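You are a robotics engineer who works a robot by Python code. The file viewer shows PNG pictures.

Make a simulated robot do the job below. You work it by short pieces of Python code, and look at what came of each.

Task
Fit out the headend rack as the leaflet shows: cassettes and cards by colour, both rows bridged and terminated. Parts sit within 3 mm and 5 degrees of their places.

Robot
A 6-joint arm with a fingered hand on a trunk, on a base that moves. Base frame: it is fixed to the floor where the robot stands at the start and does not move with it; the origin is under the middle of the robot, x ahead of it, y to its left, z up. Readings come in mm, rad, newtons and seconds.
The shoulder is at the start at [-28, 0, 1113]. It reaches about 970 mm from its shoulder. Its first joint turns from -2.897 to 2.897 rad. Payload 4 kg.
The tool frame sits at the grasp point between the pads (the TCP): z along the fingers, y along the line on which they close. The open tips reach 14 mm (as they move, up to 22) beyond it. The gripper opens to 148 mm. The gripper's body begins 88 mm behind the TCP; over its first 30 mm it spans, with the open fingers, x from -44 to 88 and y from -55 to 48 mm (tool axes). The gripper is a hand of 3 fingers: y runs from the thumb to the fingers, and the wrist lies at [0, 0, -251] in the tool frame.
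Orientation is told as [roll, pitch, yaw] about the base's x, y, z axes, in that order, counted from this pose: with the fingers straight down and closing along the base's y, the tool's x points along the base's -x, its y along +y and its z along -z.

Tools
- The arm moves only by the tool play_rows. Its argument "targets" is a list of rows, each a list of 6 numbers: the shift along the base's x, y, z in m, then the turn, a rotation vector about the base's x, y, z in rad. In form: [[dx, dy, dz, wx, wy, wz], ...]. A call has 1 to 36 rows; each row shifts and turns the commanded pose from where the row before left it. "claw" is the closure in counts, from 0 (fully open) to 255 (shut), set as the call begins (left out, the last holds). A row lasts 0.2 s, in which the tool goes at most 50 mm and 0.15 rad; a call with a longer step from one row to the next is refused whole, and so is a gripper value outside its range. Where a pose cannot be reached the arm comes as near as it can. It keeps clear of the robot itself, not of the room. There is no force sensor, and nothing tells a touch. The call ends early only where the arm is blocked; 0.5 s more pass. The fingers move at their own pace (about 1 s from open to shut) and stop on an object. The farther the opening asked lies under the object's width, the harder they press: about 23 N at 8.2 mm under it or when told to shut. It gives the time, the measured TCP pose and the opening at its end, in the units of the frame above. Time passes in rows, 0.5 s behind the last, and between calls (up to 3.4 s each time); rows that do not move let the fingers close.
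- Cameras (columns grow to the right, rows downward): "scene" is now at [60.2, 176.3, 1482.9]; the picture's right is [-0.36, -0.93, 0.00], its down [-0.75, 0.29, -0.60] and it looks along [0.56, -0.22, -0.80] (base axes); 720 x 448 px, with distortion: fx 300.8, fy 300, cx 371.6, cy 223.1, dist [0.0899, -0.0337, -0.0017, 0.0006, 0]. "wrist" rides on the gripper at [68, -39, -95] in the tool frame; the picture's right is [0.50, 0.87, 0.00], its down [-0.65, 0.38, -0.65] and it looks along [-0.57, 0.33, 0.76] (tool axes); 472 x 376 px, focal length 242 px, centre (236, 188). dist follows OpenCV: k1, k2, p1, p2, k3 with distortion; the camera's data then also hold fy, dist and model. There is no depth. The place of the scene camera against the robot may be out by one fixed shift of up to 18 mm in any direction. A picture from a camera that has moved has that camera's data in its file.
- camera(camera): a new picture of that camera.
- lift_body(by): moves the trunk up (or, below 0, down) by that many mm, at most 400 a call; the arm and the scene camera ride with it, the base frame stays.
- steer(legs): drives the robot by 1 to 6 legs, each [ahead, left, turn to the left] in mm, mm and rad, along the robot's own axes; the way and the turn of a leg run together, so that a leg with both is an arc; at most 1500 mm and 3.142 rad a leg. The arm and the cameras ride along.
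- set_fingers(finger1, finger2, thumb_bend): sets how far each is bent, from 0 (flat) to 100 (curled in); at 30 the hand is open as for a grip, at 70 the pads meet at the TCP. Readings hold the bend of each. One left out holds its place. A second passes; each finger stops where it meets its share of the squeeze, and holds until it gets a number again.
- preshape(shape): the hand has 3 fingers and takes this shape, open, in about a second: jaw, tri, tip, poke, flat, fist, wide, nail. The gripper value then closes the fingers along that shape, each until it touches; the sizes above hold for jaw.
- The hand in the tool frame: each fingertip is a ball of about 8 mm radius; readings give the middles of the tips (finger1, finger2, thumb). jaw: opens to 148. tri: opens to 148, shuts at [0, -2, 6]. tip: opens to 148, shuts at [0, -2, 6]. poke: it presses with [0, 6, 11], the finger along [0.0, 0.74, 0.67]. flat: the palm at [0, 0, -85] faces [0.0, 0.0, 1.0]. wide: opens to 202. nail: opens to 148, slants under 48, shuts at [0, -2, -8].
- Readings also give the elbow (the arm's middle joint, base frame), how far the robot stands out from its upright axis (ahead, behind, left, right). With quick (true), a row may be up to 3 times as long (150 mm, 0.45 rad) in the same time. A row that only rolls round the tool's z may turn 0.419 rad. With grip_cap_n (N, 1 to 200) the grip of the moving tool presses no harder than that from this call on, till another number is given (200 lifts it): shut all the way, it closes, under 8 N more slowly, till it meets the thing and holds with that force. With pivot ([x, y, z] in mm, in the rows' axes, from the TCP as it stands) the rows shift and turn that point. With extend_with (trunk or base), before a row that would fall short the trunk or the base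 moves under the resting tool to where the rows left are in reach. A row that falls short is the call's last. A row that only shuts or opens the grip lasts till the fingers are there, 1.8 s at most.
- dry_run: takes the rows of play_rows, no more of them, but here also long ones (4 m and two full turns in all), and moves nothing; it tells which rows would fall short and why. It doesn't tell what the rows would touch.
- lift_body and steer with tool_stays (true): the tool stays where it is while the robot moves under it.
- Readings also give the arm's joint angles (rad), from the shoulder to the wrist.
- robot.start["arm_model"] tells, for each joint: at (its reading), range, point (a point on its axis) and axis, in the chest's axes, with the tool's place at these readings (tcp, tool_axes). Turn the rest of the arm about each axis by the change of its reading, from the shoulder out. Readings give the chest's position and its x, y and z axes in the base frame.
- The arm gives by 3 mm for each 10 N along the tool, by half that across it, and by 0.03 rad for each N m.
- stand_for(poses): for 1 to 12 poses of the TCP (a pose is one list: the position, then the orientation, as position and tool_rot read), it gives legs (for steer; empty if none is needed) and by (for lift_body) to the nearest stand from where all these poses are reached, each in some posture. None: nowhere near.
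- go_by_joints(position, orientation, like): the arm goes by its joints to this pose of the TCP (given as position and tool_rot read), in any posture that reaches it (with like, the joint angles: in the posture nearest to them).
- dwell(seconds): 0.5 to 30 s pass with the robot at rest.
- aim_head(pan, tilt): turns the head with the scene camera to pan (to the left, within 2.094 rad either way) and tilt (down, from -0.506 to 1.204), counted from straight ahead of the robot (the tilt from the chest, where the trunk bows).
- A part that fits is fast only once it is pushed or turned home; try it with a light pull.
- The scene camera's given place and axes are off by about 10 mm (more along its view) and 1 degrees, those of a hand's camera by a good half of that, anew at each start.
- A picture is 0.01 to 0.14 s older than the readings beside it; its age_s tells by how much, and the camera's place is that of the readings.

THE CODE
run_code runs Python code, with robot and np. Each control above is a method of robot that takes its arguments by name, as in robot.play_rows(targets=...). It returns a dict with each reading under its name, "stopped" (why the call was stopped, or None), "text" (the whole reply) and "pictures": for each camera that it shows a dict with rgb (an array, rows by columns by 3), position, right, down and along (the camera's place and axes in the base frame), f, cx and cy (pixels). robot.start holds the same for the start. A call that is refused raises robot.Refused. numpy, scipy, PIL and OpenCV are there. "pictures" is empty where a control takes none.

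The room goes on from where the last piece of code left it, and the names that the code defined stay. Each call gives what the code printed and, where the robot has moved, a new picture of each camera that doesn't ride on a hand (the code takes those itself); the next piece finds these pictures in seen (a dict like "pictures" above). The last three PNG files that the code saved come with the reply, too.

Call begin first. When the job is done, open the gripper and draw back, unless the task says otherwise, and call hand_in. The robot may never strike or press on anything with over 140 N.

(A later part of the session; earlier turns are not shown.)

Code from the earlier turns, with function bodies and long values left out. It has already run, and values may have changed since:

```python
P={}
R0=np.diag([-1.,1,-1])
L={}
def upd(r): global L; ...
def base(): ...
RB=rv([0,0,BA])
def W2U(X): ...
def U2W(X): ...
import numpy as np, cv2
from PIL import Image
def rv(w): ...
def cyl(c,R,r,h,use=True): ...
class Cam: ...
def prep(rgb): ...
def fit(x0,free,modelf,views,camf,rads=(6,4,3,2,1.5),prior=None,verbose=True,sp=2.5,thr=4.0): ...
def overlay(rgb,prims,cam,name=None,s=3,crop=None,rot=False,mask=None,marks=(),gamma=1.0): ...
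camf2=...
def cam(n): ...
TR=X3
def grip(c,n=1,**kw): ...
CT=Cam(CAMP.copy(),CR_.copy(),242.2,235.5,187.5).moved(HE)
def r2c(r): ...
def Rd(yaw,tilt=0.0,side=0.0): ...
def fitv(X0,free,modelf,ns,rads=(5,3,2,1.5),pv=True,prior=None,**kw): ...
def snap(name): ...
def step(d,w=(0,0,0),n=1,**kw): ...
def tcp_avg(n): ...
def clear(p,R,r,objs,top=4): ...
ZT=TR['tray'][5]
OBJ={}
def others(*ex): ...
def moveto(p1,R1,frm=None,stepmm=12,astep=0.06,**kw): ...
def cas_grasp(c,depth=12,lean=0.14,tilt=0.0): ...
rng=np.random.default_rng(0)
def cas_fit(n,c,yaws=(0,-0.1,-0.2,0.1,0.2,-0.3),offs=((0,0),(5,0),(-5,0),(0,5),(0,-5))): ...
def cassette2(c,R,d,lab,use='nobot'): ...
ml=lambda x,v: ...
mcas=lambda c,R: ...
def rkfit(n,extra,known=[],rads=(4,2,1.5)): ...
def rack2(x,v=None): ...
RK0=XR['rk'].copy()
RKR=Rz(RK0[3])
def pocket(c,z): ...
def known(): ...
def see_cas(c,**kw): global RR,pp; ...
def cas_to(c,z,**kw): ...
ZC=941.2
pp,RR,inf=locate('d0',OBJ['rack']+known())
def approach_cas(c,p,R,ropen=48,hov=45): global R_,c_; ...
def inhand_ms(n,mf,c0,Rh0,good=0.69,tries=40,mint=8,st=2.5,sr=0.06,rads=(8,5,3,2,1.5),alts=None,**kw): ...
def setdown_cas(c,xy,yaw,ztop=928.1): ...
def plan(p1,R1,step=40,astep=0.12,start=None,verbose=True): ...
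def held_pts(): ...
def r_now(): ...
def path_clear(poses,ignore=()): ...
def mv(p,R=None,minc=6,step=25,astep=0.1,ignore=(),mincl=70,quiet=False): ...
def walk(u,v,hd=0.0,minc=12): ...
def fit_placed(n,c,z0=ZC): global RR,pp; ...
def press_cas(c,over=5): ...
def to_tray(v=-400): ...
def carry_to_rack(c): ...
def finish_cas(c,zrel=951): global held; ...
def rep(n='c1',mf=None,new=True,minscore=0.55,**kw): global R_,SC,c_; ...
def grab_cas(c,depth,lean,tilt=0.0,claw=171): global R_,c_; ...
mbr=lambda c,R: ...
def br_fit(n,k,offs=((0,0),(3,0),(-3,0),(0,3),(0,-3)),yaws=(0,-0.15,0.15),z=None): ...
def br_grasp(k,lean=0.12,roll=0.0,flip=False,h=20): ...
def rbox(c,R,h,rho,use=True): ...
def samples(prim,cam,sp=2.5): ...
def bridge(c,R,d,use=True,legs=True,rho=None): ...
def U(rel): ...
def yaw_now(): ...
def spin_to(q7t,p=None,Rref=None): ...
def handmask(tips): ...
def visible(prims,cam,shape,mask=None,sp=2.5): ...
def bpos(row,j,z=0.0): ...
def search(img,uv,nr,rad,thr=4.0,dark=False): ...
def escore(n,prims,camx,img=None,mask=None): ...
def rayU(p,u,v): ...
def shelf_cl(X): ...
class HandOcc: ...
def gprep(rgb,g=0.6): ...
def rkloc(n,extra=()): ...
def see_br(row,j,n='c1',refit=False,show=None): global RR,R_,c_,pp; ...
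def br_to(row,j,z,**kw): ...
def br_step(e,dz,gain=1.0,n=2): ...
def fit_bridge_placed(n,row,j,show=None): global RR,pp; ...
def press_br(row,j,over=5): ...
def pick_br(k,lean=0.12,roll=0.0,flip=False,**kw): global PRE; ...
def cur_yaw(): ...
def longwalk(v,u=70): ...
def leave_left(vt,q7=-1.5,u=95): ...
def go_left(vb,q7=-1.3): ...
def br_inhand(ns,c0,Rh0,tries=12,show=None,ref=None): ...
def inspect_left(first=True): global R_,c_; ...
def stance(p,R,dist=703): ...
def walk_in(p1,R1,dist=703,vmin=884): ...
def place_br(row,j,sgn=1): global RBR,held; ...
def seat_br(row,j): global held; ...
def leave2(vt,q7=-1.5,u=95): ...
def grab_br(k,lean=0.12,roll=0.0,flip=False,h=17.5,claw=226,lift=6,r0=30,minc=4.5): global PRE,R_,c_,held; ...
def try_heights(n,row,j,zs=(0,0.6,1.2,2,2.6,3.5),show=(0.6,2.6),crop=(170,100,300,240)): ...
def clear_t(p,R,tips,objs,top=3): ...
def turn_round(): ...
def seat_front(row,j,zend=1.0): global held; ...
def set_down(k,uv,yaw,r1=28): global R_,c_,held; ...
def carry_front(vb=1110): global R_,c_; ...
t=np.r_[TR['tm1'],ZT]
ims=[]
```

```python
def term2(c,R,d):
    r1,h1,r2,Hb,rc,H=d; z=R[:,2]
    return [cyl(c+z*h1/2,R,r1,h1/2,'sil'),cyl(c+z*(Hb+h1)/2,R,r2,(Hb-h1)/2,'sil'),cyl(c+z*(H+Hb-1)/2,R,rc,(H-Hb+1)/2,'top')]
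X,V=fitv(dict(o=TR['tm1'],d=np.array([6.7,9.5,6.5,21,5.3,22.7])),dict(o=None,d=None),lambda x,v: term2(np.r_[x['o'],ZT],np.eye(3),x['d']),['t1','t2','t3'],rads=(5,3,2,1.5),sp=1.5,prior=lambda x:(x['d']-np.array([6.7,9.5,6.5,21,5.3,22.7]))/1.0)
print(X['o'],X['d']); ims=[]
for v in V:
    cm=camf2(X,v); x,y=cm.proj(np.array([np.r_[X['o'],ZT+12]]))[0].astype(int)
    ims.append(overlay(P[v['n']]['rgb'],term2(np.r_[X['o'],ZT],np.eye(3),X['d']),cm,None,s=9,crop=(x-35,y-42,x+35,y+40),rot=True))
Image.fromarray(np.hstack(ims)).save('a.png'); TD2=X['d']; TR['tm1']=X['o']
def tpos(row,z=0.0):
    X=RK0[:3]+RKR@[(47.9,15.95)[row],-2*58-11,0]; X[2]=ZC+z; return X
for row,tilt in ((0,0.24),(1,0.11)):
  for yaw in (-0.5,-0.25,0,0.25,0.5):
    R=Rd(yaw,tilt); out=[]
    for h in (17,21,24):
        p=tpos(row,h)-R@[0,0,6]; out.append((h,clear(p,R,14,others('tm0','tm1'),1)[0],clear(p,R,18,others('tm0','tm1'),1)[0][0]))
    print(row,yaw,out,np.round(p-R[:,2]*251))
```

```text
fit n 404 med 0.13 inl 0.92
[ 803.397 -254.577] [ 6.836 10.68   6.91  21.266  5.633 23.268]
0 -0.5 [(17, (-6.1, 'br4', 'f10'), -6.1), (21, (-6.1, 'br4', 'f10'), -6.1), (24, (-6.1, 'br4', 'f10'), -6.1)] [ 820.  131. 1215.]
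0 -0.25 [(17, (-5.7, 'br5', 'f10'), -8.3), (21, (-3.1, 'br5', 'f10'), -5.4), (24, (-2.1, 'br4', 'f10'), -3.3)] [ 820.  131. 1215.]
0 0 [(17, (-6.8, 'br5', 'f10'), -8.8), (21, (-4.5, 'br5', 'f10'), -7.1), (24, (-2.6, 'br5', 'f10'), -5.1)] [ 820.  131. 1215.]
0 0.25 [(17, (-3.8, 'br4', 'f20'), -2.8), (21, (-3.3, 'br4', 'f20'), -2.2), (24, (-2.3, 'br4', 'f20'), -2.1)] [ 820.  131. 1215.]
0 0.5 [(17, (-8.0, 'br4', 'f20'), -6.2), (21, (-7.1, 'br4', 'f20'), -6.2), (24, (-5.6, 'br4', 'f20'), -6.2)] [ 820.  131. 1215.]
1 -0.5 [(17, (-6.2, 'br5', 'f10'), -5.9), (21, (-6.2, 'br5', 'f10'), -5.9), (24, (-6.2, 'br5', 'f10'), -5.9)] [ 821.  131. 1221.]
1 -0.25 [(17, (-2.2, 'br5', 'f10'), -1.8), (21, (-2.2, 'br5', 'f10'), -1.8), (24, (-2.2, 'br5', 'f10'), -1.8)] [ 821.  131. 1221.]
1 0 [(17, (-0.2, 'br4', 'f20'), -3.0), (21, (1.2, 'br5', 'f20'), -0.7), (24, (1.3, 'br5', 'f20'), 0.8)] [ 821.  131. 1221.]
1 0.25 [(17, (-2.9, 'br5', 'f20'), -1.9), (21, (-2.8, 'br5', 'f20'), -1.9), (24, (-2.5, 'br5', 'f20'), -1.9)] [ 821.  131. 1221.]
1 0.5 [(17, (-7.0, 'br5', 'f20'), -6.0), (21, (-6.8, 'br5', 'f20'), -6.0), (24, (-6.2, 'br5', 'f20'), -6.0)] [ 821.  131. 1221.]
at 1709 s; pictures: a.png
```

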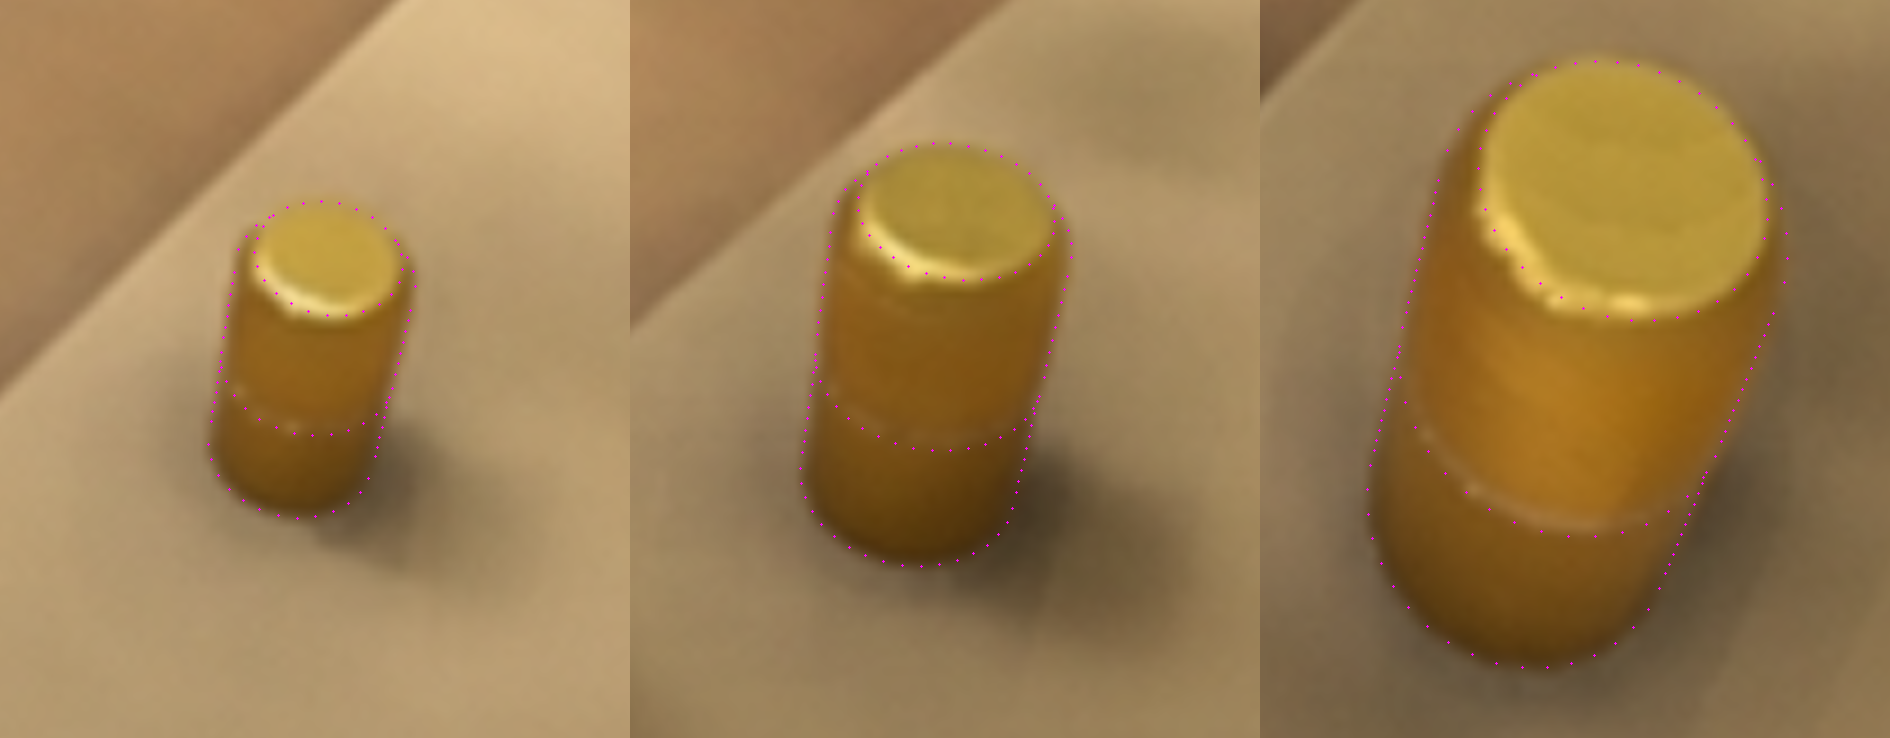

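```python
mt=lambda c,R: term2(c,R,TD2)
OBJ['tm1']=mt(np.r_[TR['tm1'],ZT],np.eye(3))
O2={k:v for k,v in OBJ.items() if k in('br4','br5','yellow','wall')}
def tclear(R,h,oy,rs):
    p=tpos(0,h)-R@[0,oy,6]; out=[]
    for rr in rs:
        rf=(oy+np.sqrt(oy**2-4*(oy**2-rr**2)))/2; tips=np.array([[rf*.866,rf*.5,6],[-rf*.866,rf*.5,6],[0,oy-rr,6]]); out.append(clear_t(p,R,tips,O2,1)[0])
    return out
for oy in (0,3):
  for side in (0,0.1,0.2):
    res=[]
    for yaw in (0,0.08,0.16,0.24,0.32):
        R=Rd(yaw,0.24,side); a=tclear(R,24.5,oy,(14,17)); res.append((yaw,a[0][0],a[1][0]))
    print(oy,side,res,np.round(tpos(0,24.5)-R[:,2]*257))
def pose6(p,R):
    Rw=RB@R@R0.T; from scipy.spatial.transform import Rotation as Ro
    return [float(x) for x in np.r_[U2W(p),Ro.from_matrix(Rw).as_euler('xyz')]]
print(robot.stand_for(poses=[pose6([881,-255,965],Rd(0))])['text'])
```

```text
0 0 [(0, -2.2, -4.0), (0.08, -1.6, -3.1), (0.16, -1.0, -1.8), (0.24, -2.1, -2.2), (0.32, -3.1, -3.5)] [ 820.  131. 1215.]
0 0.1 [(0, -0.9, -3.1), (0.08, -0.4, -2.4), (0.16, -0.6, -1.2), (0.24, -1.7, -1.7), (0.32, -2.7, -3.0)] [ 820.  106. 1214.]
0 0.2 [(0, 0.4, -2.0), (0.08, 0.7, -1.5), (0.16, -0.0, -0.4), (0.24, -1.1, -1.0), (0.32, -2.1, -2.2)] [ 820.   81. 1210.]
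3 0 [(0, -1.1, -2.8), (0.08, 0.1, -1.4), (0.16, 1.5, 0.3), (0.24, 0.5, 0.4), (0.32, -0.7, -1.0)] [ 820.  131. 1215.]
3 0.1 [(0, 0.0, -1.9), (0.08, 1.1, -0.6), (0.16, 2.0, 1.0), (0.24, 0.9, 0.8), (0.32, -0.2, -0.5)] [ 820.  106. 1214.]
3 0.2 [(0, 1.1, -1.0), (0.08, 2.1, 0.1), (0.16, 2.5, 1.6), (0.24, 1.4, 1.4), (0.32, 0.3, 0.2)] [ 820.   81. 1210.]
legs: None
by: None
at 1709 s; pictures: scene
```

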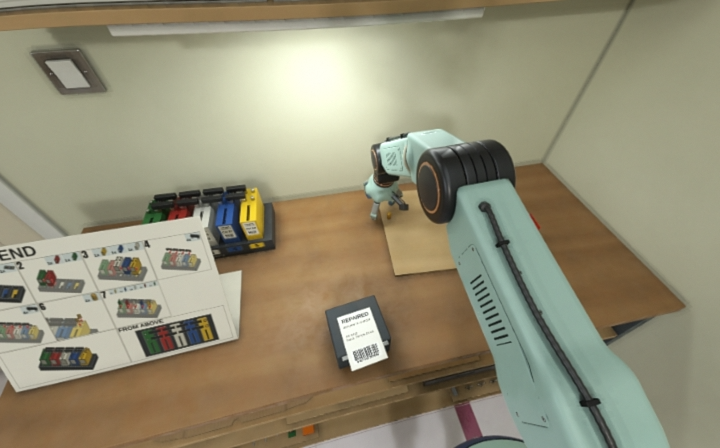

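```python
t=np.r_[TR['tm1'],ZT]; step([0,0,40],n=3); mv([t[0],t[1],ZT+75],Rd(0.17,0.24,0.05),quiet=True)
print({k:v for k,v in L.items() if 'bend' in k or 'open' in k})
def fing(a=None,b=None,c=None):
    kw={k:float(v) for k,v in (('finger1',a),('finger2',b),('thumb_bend',c)) if v is not None}
    r=upd(robot.set_fingers(**kw)); print('  fingers',np.round(L['fingertips'],1).tolist(),{k:v for k,v in L.items() if 'bend' in k}); return r
for a,c in ((58,58),(62,64),(64,67),(66,70),(60,74)): fing(a,a,c)
```

```text
{'bend': [53.0, 53.0, 52.0]}
  fingers [[27.4, 15.6, 5.4], [-27.7, 16.5, 6.2], [0.4, -31.4, 6.3]] {'bend': [57.0, 57.0, 57.0]}
  fingers [[20.2, 11.2, 5.8], [-19.4, 11.3, 5.4], [-0.3, -19.1, 6.3]] {'bend': [62.0, 62.0, 63.0]}
  fingers [[18.0, 8.9, 6.1], [-17.6, 9.1, 6.0], [0.3, -14.4, 5.7]] {'bend': [64.0, 64.0, 67.0]}
  fingers [[13.8, 8.0, 5.5], [-13.4, 7.7, 5.9], [-0.1, -8.1, 6.1]] {'bend': [66.0, 66.0, 70.0]}
  fingers [[22.6, 13.2, 6.7], [-23.4, 13.2, 5.7], [-0.2, -1.4, 2.2]] {'bend': [60.0, 60.0, 74.0]}
at 1715 s; pictures: scene
```

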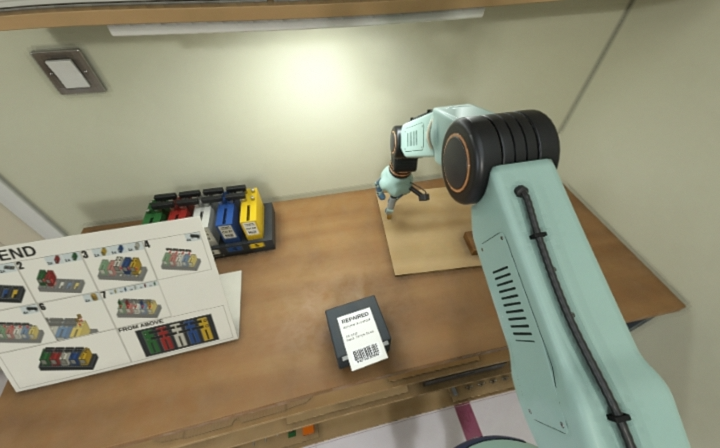

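```python
r2b=lambda r: 70-(r-8)/1.87
def ring(dist,oy): 
    rf=(oy+np.sqrt(oy**2-4*(oy**2-dist**2)))/2; return r2b(rf),r2b(rf),r2b(dist-oy)
def tm_fit(n,k,zs=ZT):
    best=(0,None)
    for o in ((0,0),(2,0),(-2,0),(0,2),(0,-2)):
        X,V=fitv(dict(o=TR[k]+o),dict(o=None),lambda x,v: mt(np.r_[x['o'],zs],np.eye(3)),[n],rads=(5,3,1.5),pv=False,verbose=False,sp=1.5); sc=escore(n,mt(np.r_[X['o'],zs],np.eye(3)),cam(n))
        if sc>best[0]: best=(sc,X['o'])
    print(k,best[1],'was',TR[k],round(best[0],2))
    if best[0]<0.4: raise RuntimeError('bad fit')
    TR[k]=best[1]; OBJ[k]=mt(np.r_[best[1],zs],np.eye(3))
def tm_inhand(ns,c0,Rh0,tries=8,show=None,sd=(2,2,2,0.15)):
    Vs=[dict(n=n,img=prep(P[n]['rgb']),mask=HandOcc(P[n]['tips'],(1,2))) for n in ns]; best=None
    for i in range(tries):
        t0=np.zeros(3) if i==0 else rng.normal(size=3)*np.minimum(sd[:3],1.0); w0=np.zeros(2) if i==0 else rng.normal(size=2)*min(sd[3],0.08)
        Rf=lambda x: Rh0@rv(np.r_[x['w'],0]); cf=lambda x: c0+Rh0[:,2]*17+x['t']-Rf(x)[:,2]*17
        mf=lambda x,v: mt(cf(x),Rf(x))
        X,inf=fit(dict(t=t0,w=w0),dict(t=None,w=None),mf,Vs,lambda x,v:CT,rads=(4,2.5,1.5,1.5),verbose=False,sp=1.2,thr=3,prior=lambda x:np.r_[x['t']/sd[:3],x['w']/sd[3]]*0.6)
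        sc=np.mean([escore(v['n'],mf(X,None),CT,v['img'],v['mask']) for v in Vs])
        if best is None or sc>best[0]: best=(sc,cf(X),Rf(X),inf)
    ax=best[2][:,2]; print('  tm inhand bottom',best[1].round(2),'axis',ax.round(3),'at17',(best[1]+17*ax).round(2),'score',round(best[0],2),'n',best[3]['n'],np.round(P[ns[-1]]['tips'],1).tolist())
    if show: overlay(P[ns[-1]]['rgb'],mt(best[1],best[2]),CT,show,mask=Vs[-1]['mask'],rot=True,s=9,crop=(190,130,290,230),gamma=0.8)
    return best[1],best[2],best[0]
RT=Rd(0.17,0.24,0.05); OY=3; HT=16.8
fing(*ring(19,OY)); step([0,0,0],grip_cap_n=10)
tgt=lambda k: np.r_[TR[k],ZT+HT]-RT@[0,OY,6]
mv(tgt('tm1')+[0,0,22],RT,minc=4); snap('e0'); tm_fit('e0','tm1')
moveto(tgt('tm1')+[0,0,14],RT,tcp_avg('e0')); snap('e0'); tm_fit('e0','tm1'); moveto(tgt('tm1'),RT,tcp_avg('e0'),stepmm=5)
cw=RT.T@(np.r_[TR['tm1'],ZT]-tgt('tm1')); Rw=RT.T.copy(); snap('c1'); c_,R_,sc=tm_inhand(['c1'],cw,Rw,show='a.png',sd=(2,2,0.7,0.02)); print(cw,RT@(c_-cw))
```

```text
fingers [[17.7, 10.4, 5.4], [-18.6, 10.2, 6.9], [0.1, -16.8, 5.8]] {'bend': [63.0, 63.0, 65.0]}
mv [ 802. -258.  873.] q [ 0.02  1.01  0.    1.16  0.09  0.66 -1.82] shelf 191 clear (8.2, 'tm1', 'f10', np.int64(2))
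tm1 [ 803.995 -254.136] was [ 803.397 -254.577] 0.79
tm1 [ 804.083 -254.006] was [ 803.995 -254.136] 0.75
  tm inhand bottom [ 4.28  2.82 22.42] axis [-0.219  0.015 -0.976] at17 [0.55 3.08 5.84] score 0.68 n 151 [[17.7, 10.4, 5.4], [-18.6, 10.2, 6.9], [0.1, -16.8, 5.8]]
[ 4.073  2.847 22.298] [-0.164 -0.049 -0.167]
at 1719 s; pictures: scene, a.png
```

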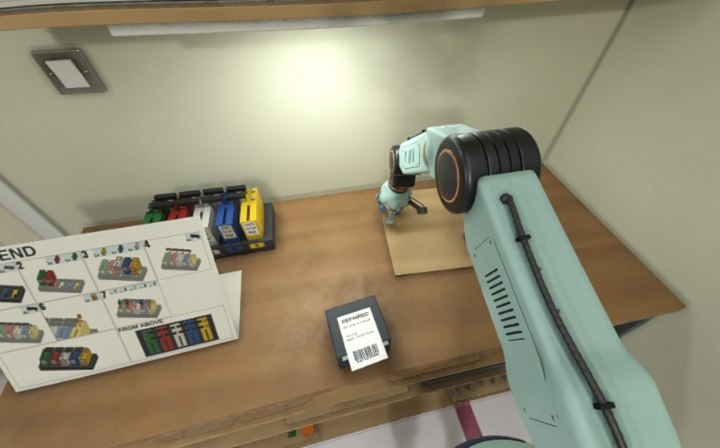

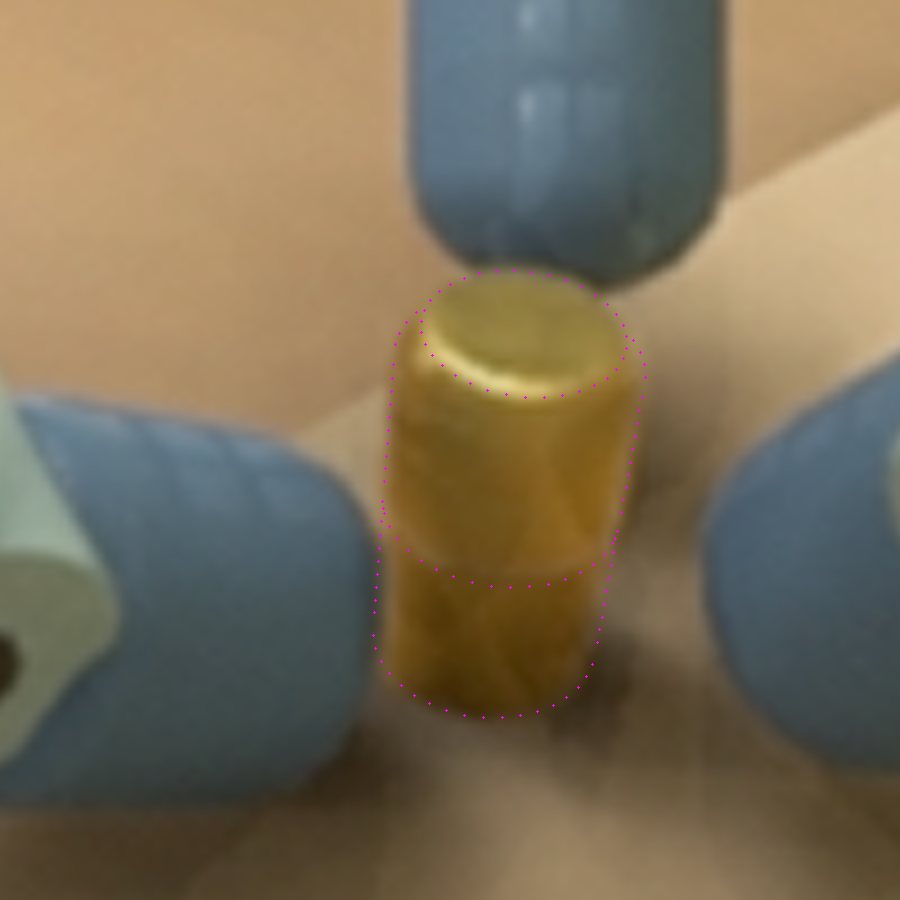

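```python
fing(*ring(12.0,OY)); snap('c1'); c_,R_,sc=tm_inhand(['c1'],c_,R_,sd=(1.5,1.5,1,0.15)); step([0,0,6],n=3); held=('tm1',mt)
snap('c1'); c_,R_,sc=tm_inhand(['c1'],c_,R_,show='a.png',sd=(1.5,1.5,2,0.15))
upd(robot.dwell(seconds=10)); snap('c2'); c_,R_,sc=tm_inhand(['c2'],c_,R_,show='b.png',sd=(1.5,1.5,2,0.15))
```

```text
fingers [[13.1, 7.3, 6.1], [-12.9, 7.8, 7.0], [0.3, -10.3, 7.6]] {'bend': [66.0, 66.0, 70.0]}
  tm inhand bottom [ 1.9   2.24 22.51] axis [-0.181  0.033 -0.983] at17 [-1.18  2.8   5.8 ] score 0.59 n 74 [[13.1, 7.3, 6.1], [-12.9, 7.8, 7.0], [0.3, -10.3, 7.6]]
  tm inhand bottom [ 1.27  0.63 22.02] axis [-0.136  0.107 -0.985] at17 [-1.04  2.45  5.27] score 0.57 n 69 [[13.1, 7.3, 6.1], [-12.3, 7.0, 5.9], [0.5, -9.9, 5.8]]
  tm inhand bottom [ 1.34  0.77 22.07] axis [-0.14   0.101 -0.985] at17 [-1.05  2.49  5.33] score 0.59 n 73 [[13.1, 7.3, 6.1], [-12.3, 7.0, 5.9], [0.5, -9.9, 5.8]]
at 1731 s; pictures: scene, a.png, b.png
```

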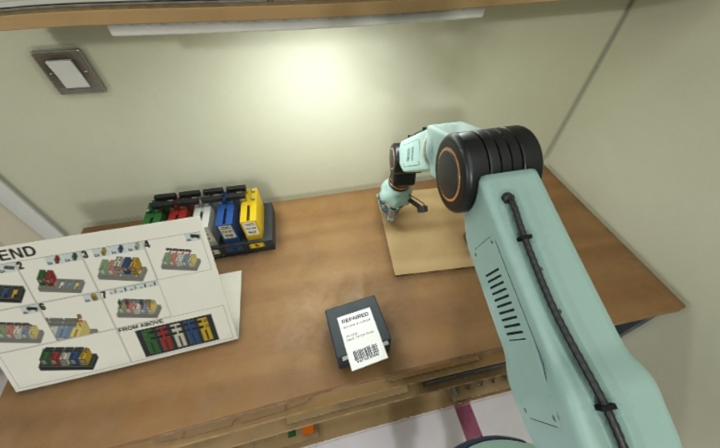

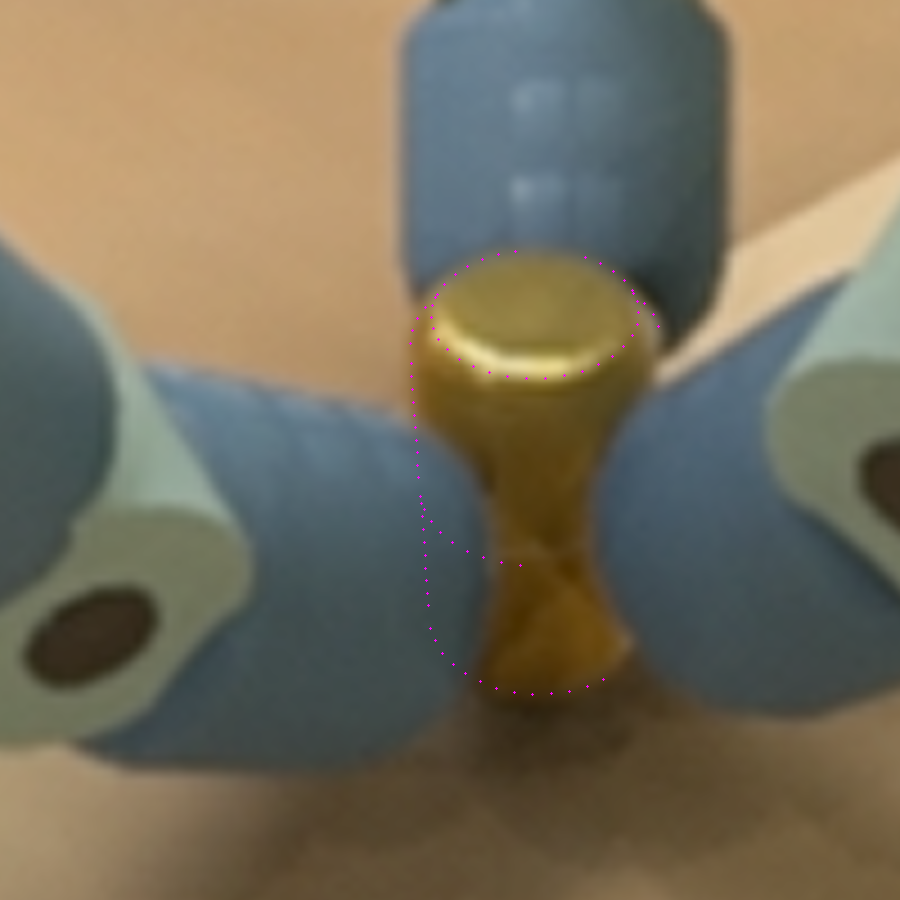

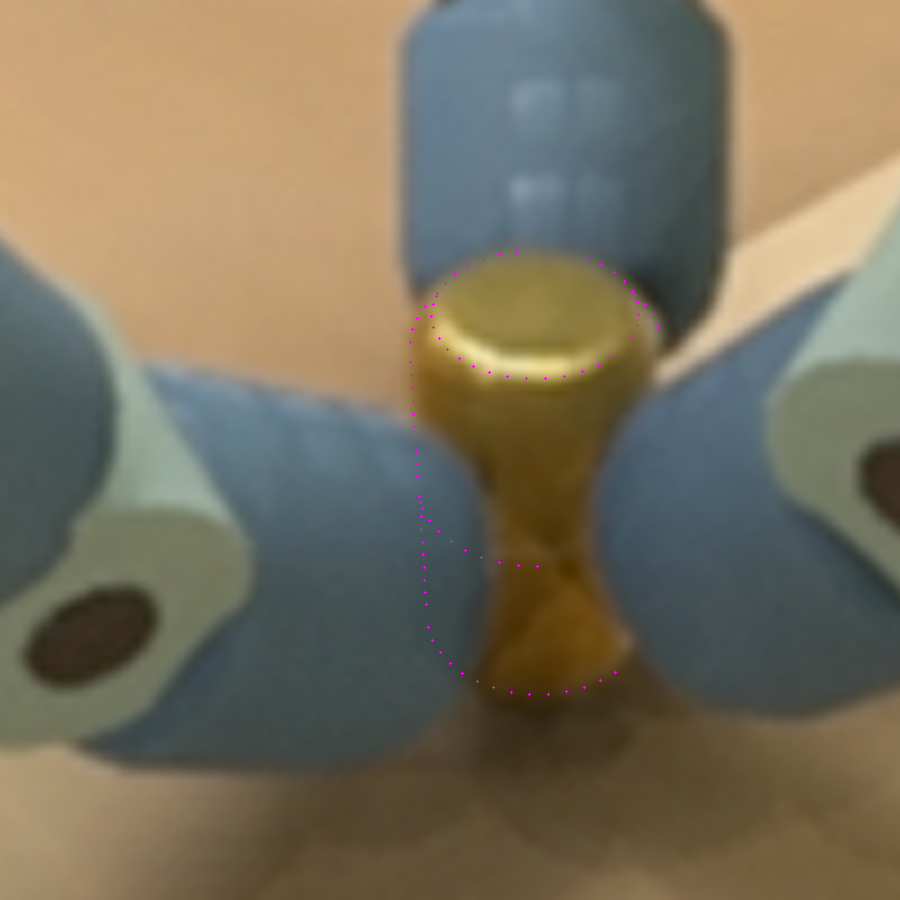

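```python
def tm_inhand(ns,c0,Rh0,tries=8,show=None,sd=(2,2,2,0.15),px=None):
    Vs=[dict(n=n,img=prep(P[n]['rgb']),mask=HandOcc(P[n]['tips'],(0,2))) for n in ns]; best=None
    for i in range(tries):
        t0=np.zeros(3) if i==0 else rng.normal(size=3)*np.minimum(sd[:3],0.7); w0=np.zeros(2) if i==0 else rng.normal(size=2)*min(sd[3],0.05)
        Rf=lambda x: Rh0@rv(np.r_[x['w'],0]); cf=lambda x: c0+Rh0[:,2]*17+x['t']-Rf(x)[:,2]*17
        mf=lambda x,v: mt(cf(x),Rf(x))
        def pr(x):
            r=np.r_[x['t']/sd[:3],x['w']/sd[3]]*0.6
            if px is None: return r
            c,a=cf(x),Rf(x)[:,2]; return np.r_[r,((c+a*(6-c[2])/a[2])[0]-px)/0.15]
        X,inf=fit(dict(t=t0,w=w0),dict(t=None,w=None),mf,Vs,lambda x,v:CT,rads=(3,2,1.5,1.5),verbose=False,sp=1.0,thr=3,prior=pr)
        sc=np.mean([escore(v['n'],mf(X,None),CT,v['img'],v['mask']) for v in Vs])
        if best is None or sc>best[0]: best=(sc,cf(X),Rf(X),inf)
    ax=best[2][:,2]; print('  tm inhand bottom',best[1].round(2),'axis',ax.round(3),'at z=6',(best[1]+ax*(6-best[1][2])/ax[2]).round(2),'score',round(best[0],2),'n',best[3]['n'],np.round(P[ns[-1]]['tips'],1).tolist())
    if show: overlay(P[ns[-1]]['rgb'],mt(best[1],best[2]),CT,show,mask=Vs[-1]['mask'],rot=True,s=9,crop=(190,130,290,230),gamma=0.8)
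    return best[1],best[2],best[0]
step([0,0,30],n=3); snap('c3')
tm_inhand(['c2'],c_,R_); tm_inhand(['c3'],c_,R_); tm_inhand(['c2','c3'],c_,R_,show='a.png'); c_,R_,sc=tm_inhand(['c2','c3'],c_,R_,show='b.png',px=0.2)
```

```text
tm inhand bottom [ 1.37  0.88 22.21] axis [-0.144  0.1   -0.984] at z=6 [-1.01  2.53  6.  ] score 0.82 n 59 [[13.1, 7.3, 6.1], [-12.3, 7.0, 5.9], [0.5, -9.9, 5.8]]
  tm inhand bottom [ 1.52  1.5  22.31] axis [-0.153  0.076 -0.985] at z=6 [-1.01  2.75  6.  ] score 0.87 n 60 [[13.1, 7.3, 6.1], [-12.3, 7.0, 5.9], [0.5, -9.9, 5.8]]
  tm inhand bottom [ 1.46  1.25 22.29] axis [-0.15   0.087 -0.985] at z=6 [-1.03  2.68  6.  ] score 0.85 n 118 [[13.1, 7.3, 6.1], [-12.3, 7.0, 5.9], [0.5, -9.9, 5.8]]
  tm inhand bottom [ 2.35  0.78 20.91] axis [-0.145  0.079 -0.986] at z=6 [0.16 1.98 6.  ] score 0.82 n 118 [[13.1, 7.3, 6.1], [-12.3, 7.0, 5.9], [0.5, -9.9, 5.8]]
at 1732 s; pictures: scene, a.png, b.png
```

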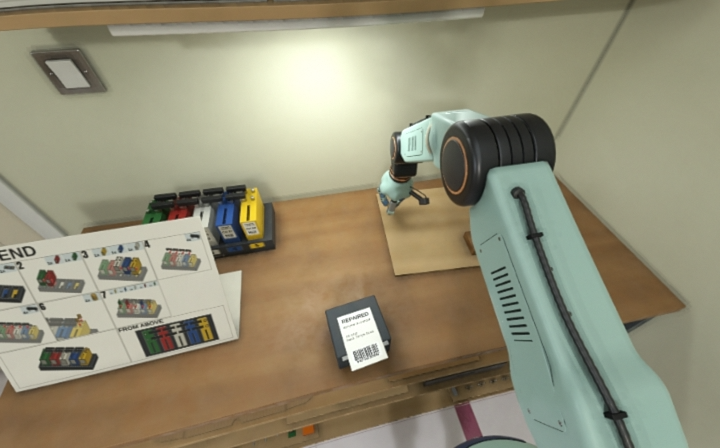

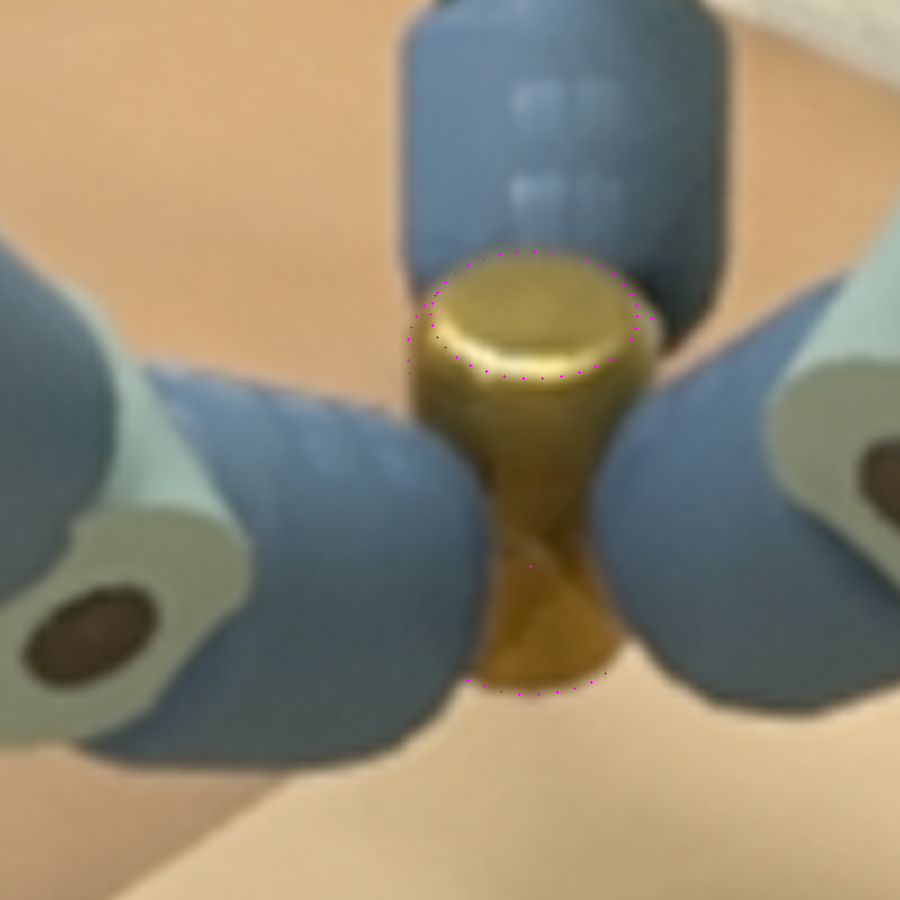

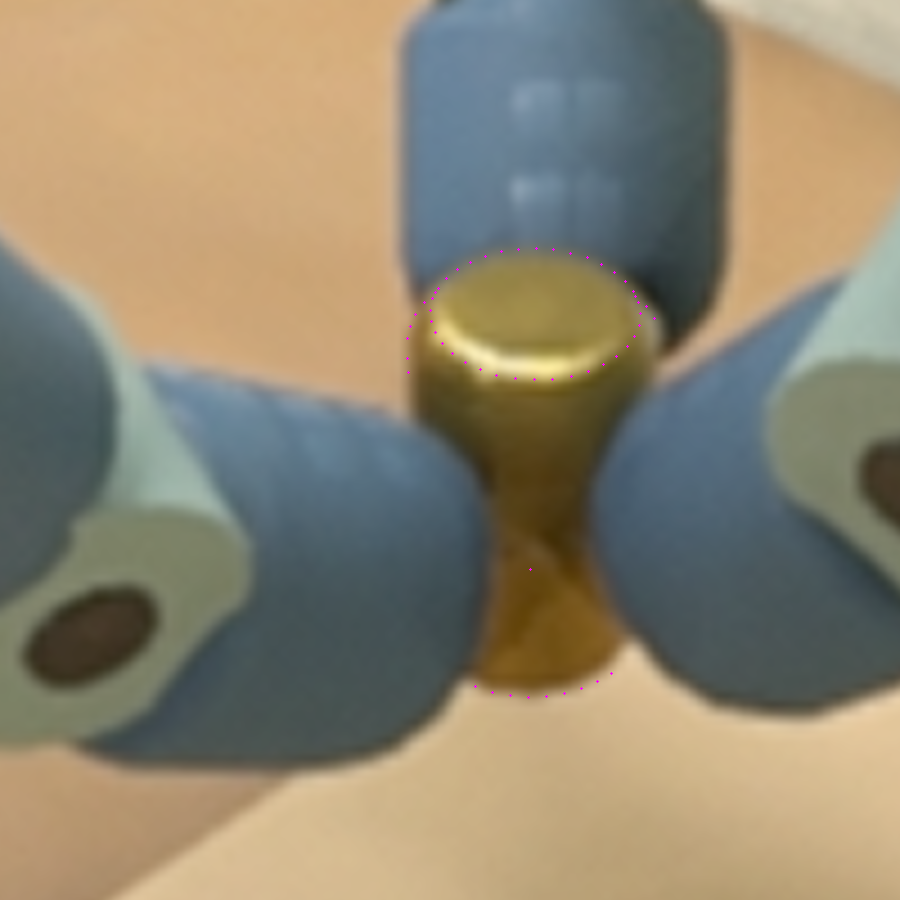

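```python
a=tm_inhand(['c2','c3'],c_,R_,px=-0.4); c_,R_=a[:2]
RT=Rd(0.17,0.24,0.13); print('tilt in the rack',(RT@R_)[:,2])
o=W2U(base()[0]); mv([815,o[1]+30,1005],RT,quiet=True); walk(85,o[1]); walk(85,98); walk(113,98); upd(robot.aim_head(pan=0.0,tilt=0.7))
def see_tm(row,n='c1',show=None):
    global pp,RR
    snap(n); pp,RR,inf=rkloc(n,mt(c_,R_)); e=pp+RR@c_-tpos(row)
    print('   term off (u,v,up)',e.round(2),'axis',(RR@R_)[:2,2].round(3),'n',inf['n'],round(inf['med'],2),'read-seen',(tcp_avg(n)[0]-pp).round(1),np.round(L['fingertips']).astype(int).tolist())
    if show: overlay(P[n]['rgb'],known()+mt(pp+RR@c_,RR@R_),Cam(pp+RR@CT.o,RR@CT.R,CT.f,CT.cx,CT.cy),show,mask=handmask(P[n]['tips']),s=6,crop=(140,70,340,250),rot=True,gamma=0.7)
    return e
p=tpos(0,35)-RT@c_; w=p-RT[:,2]*251; o=W2U(base()[0]); print(p,w,np.linalg.norm(w-[o[0]-9,o[1],1163]))
```

```text
tm inhand bottom [ 1.9   0.99 21.58] axis [-0.147  0.084 -0.986] at z=6 [-0.42  2.31  6.  ] score 0.84 n 118 [[13.1, 7.3, 6.1], [-12.3, 7.0, 5.9], [0.5, -9.9, 5.8]]
tilt in the rack [-0.108 -0.022  0.994]
walk (85, np.float64(-255.69108883747518), 0.0) clear (108.1, 'wall', 'f21', np.int64(0)) base now [  85.9 -255.5    0. ] -0.001
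walk (85, 98, 0.0) clear (40.4, 'yellow', 'held', np.int64(23)) base now [85.7 88.8  0. ] -0.003
walk (113, 98, 0.0) clear (21.6, 'br5', 'held', np.int64(23)) base now [113.9  97.2   0. ] 0.0
[877.844 127.293 997.377] [ 818.181   95.688 1239.125] 717.2576580978499
at 1741 s; pictures: scene
```

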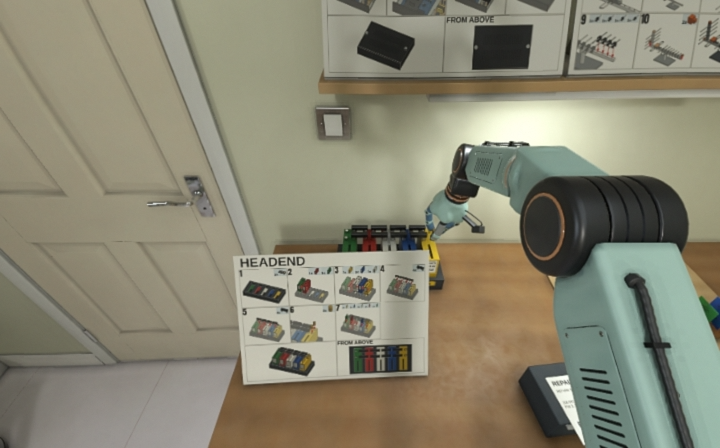

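```python
RT=Rd(0.17,0.258,0.115); print((RT@R_)[:,2])
mv(tpos(0,30)+[-12,-10,0]-RT@c_,RT,minc=5); mv(tpos(0,20)+[0,-1,0]-RT@c_,RT,minc=3); e=see_tm(0,show='a.png'); print(L['joint angles'])
ref=tm_inhand(['c1'],c_,R_,px=-0.4,show='b.png')
for z in (10,6,3): print(z,clear_t(tpos(0,z)-RT@c_,RT,L['fingertips'],O2,2))
```

```text
[-0.126 -0.007  0.992]
mv [865. 118. 992.] q [ 0.01  1.05  0.    0.71  0.13  1.05 -1.79] shelf 101 clear (14.9, 'br5', 'held', np.int64(2))
mv [877. 127. 982.] q [ 0.    1.13  0.    0.57  0.13  1.1  -1.77] shelf 116 clear (8.1, 'br4', 'f20', np.int64(1))
   term off (u,v,up) [ 0.   -2.48 20.83] axis [-0.119 -0.008] n 677 0.32 read-seen [ 0.3 -0.2  0.4] [[13, 7, 6], [-12, 7, 6], [0, -10, 6]]
[0.003, 1.148, 0.0, 0.534, 0.127, 1.127, -1.773]
  tm inhand bottom [ 0.64 -0.74 21.17] axis [-0.067  0.168 -0.983] at z=6 [-0.4   1.85  6.  ] score 0.72 n 59 [[13.1, 7.3, 6.1], [-12.3, 7.0, 5.9], [0.5, -9.9, 5.8]]
10 [(1.3, 'br4', 'f20'), (2.3, 'br5', 'f10')]
6 [(0.2, 'br4', 'f20'), (1.2, 'br5', 'f10')]
3 [(-0.5, 'br4', 'f20'), (0.3, 'br5', 'f10')]
at 1743 s; pictures: scene, a.png, b.png
```

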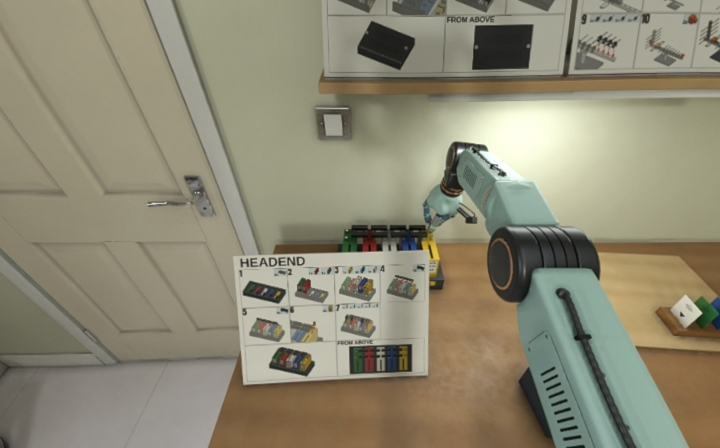

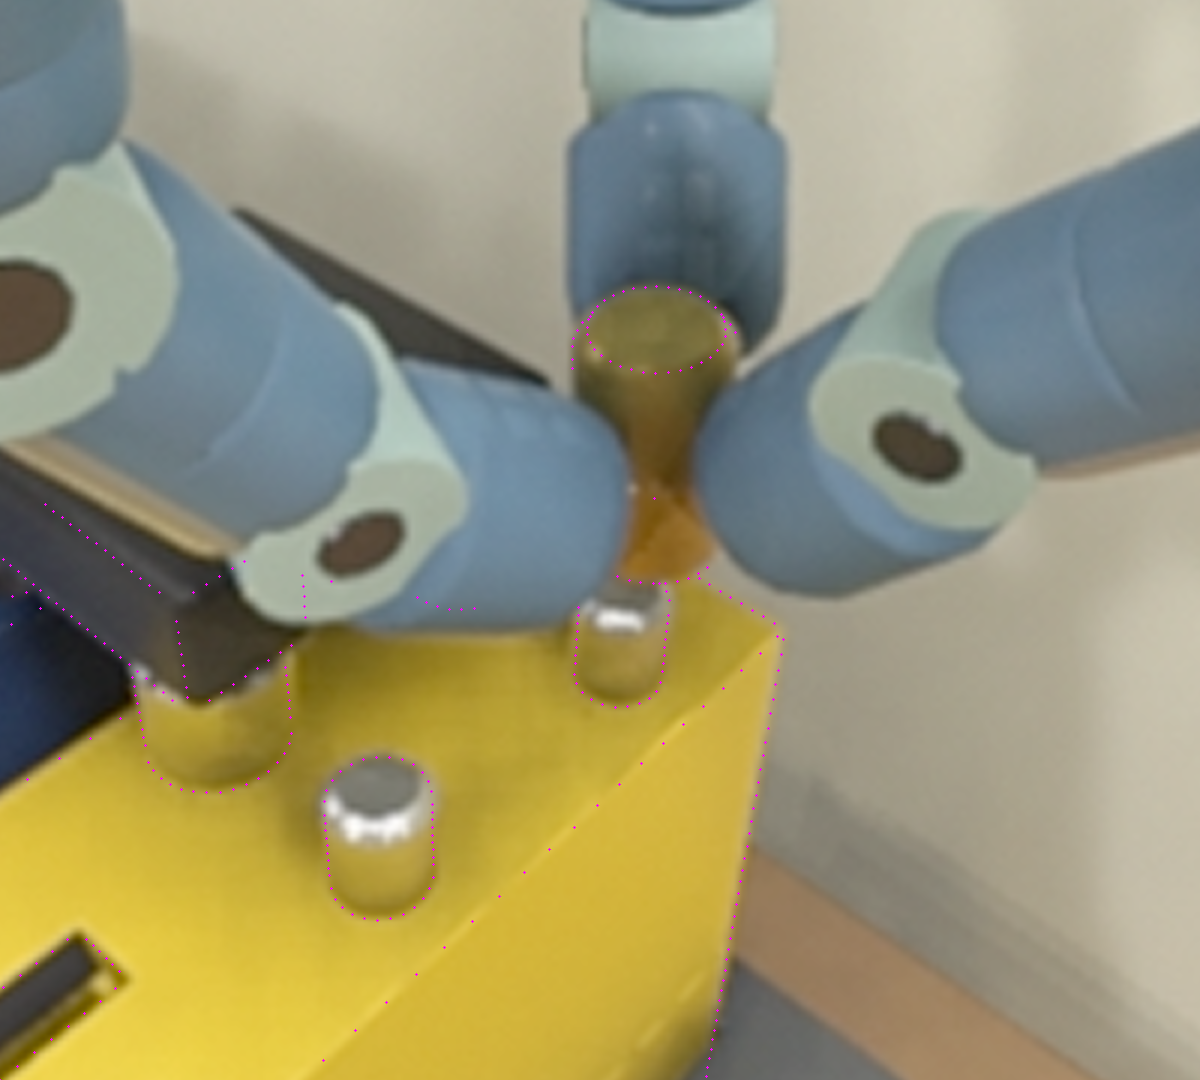

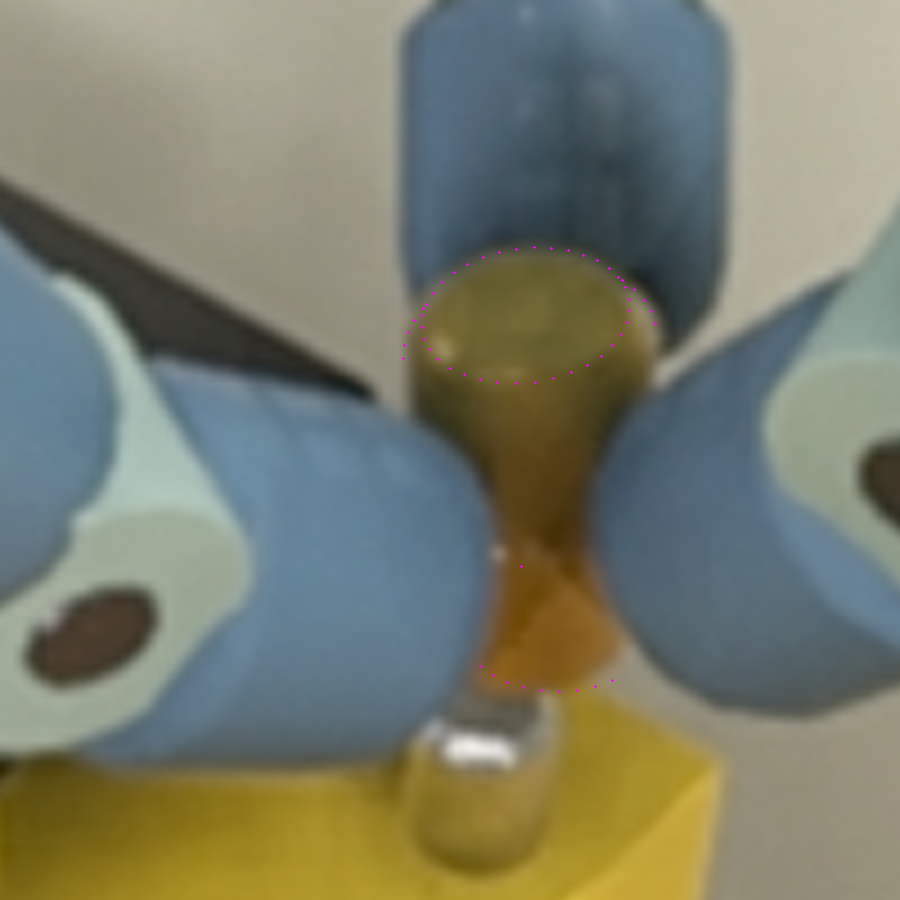

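```python
step([-e[0],-e[1],15-e[2]],n=2); e=see_tm(0)
for i in range(5):
    z=(12,14)[i%2] if i else 12
    step([-e[0]*0.8,-e[1]*0.8,z-e[2]],n=1); e=see_tm(0,show='a.png')
    if np.abs(e[:2]).max()<0.45 and e[2]<13: break
overlay(P['c1']['rgb'],mt(c_,R_)+[cyl(RR.T@(tpos(0,5)-pp),RR.T,4.75,5,'sil')],CT,'b.png',rot=True,s=9,crop=(190,120,290,230),gamma=0.8);
```

```text
term off (u,v,up) [-0.23  1.03 14.9 ] axis [-0.12  -0.009] n 660 0.31 read-seen [0.7 0.1 0. ] [[13, 7, 6], [-12, 7, 6], [0, -10, 6]]
   term off (u,v,up) [-0.28 -0.26 11.59] axis [-0.119 -0.009] n 648 0.31 read-seen [0.8 1.4 0. ] [[13, 7, 6], [-12, 7, 6], [0, -10, 6]]
at 1744 s; pictures: scene, a.png, b.png
```

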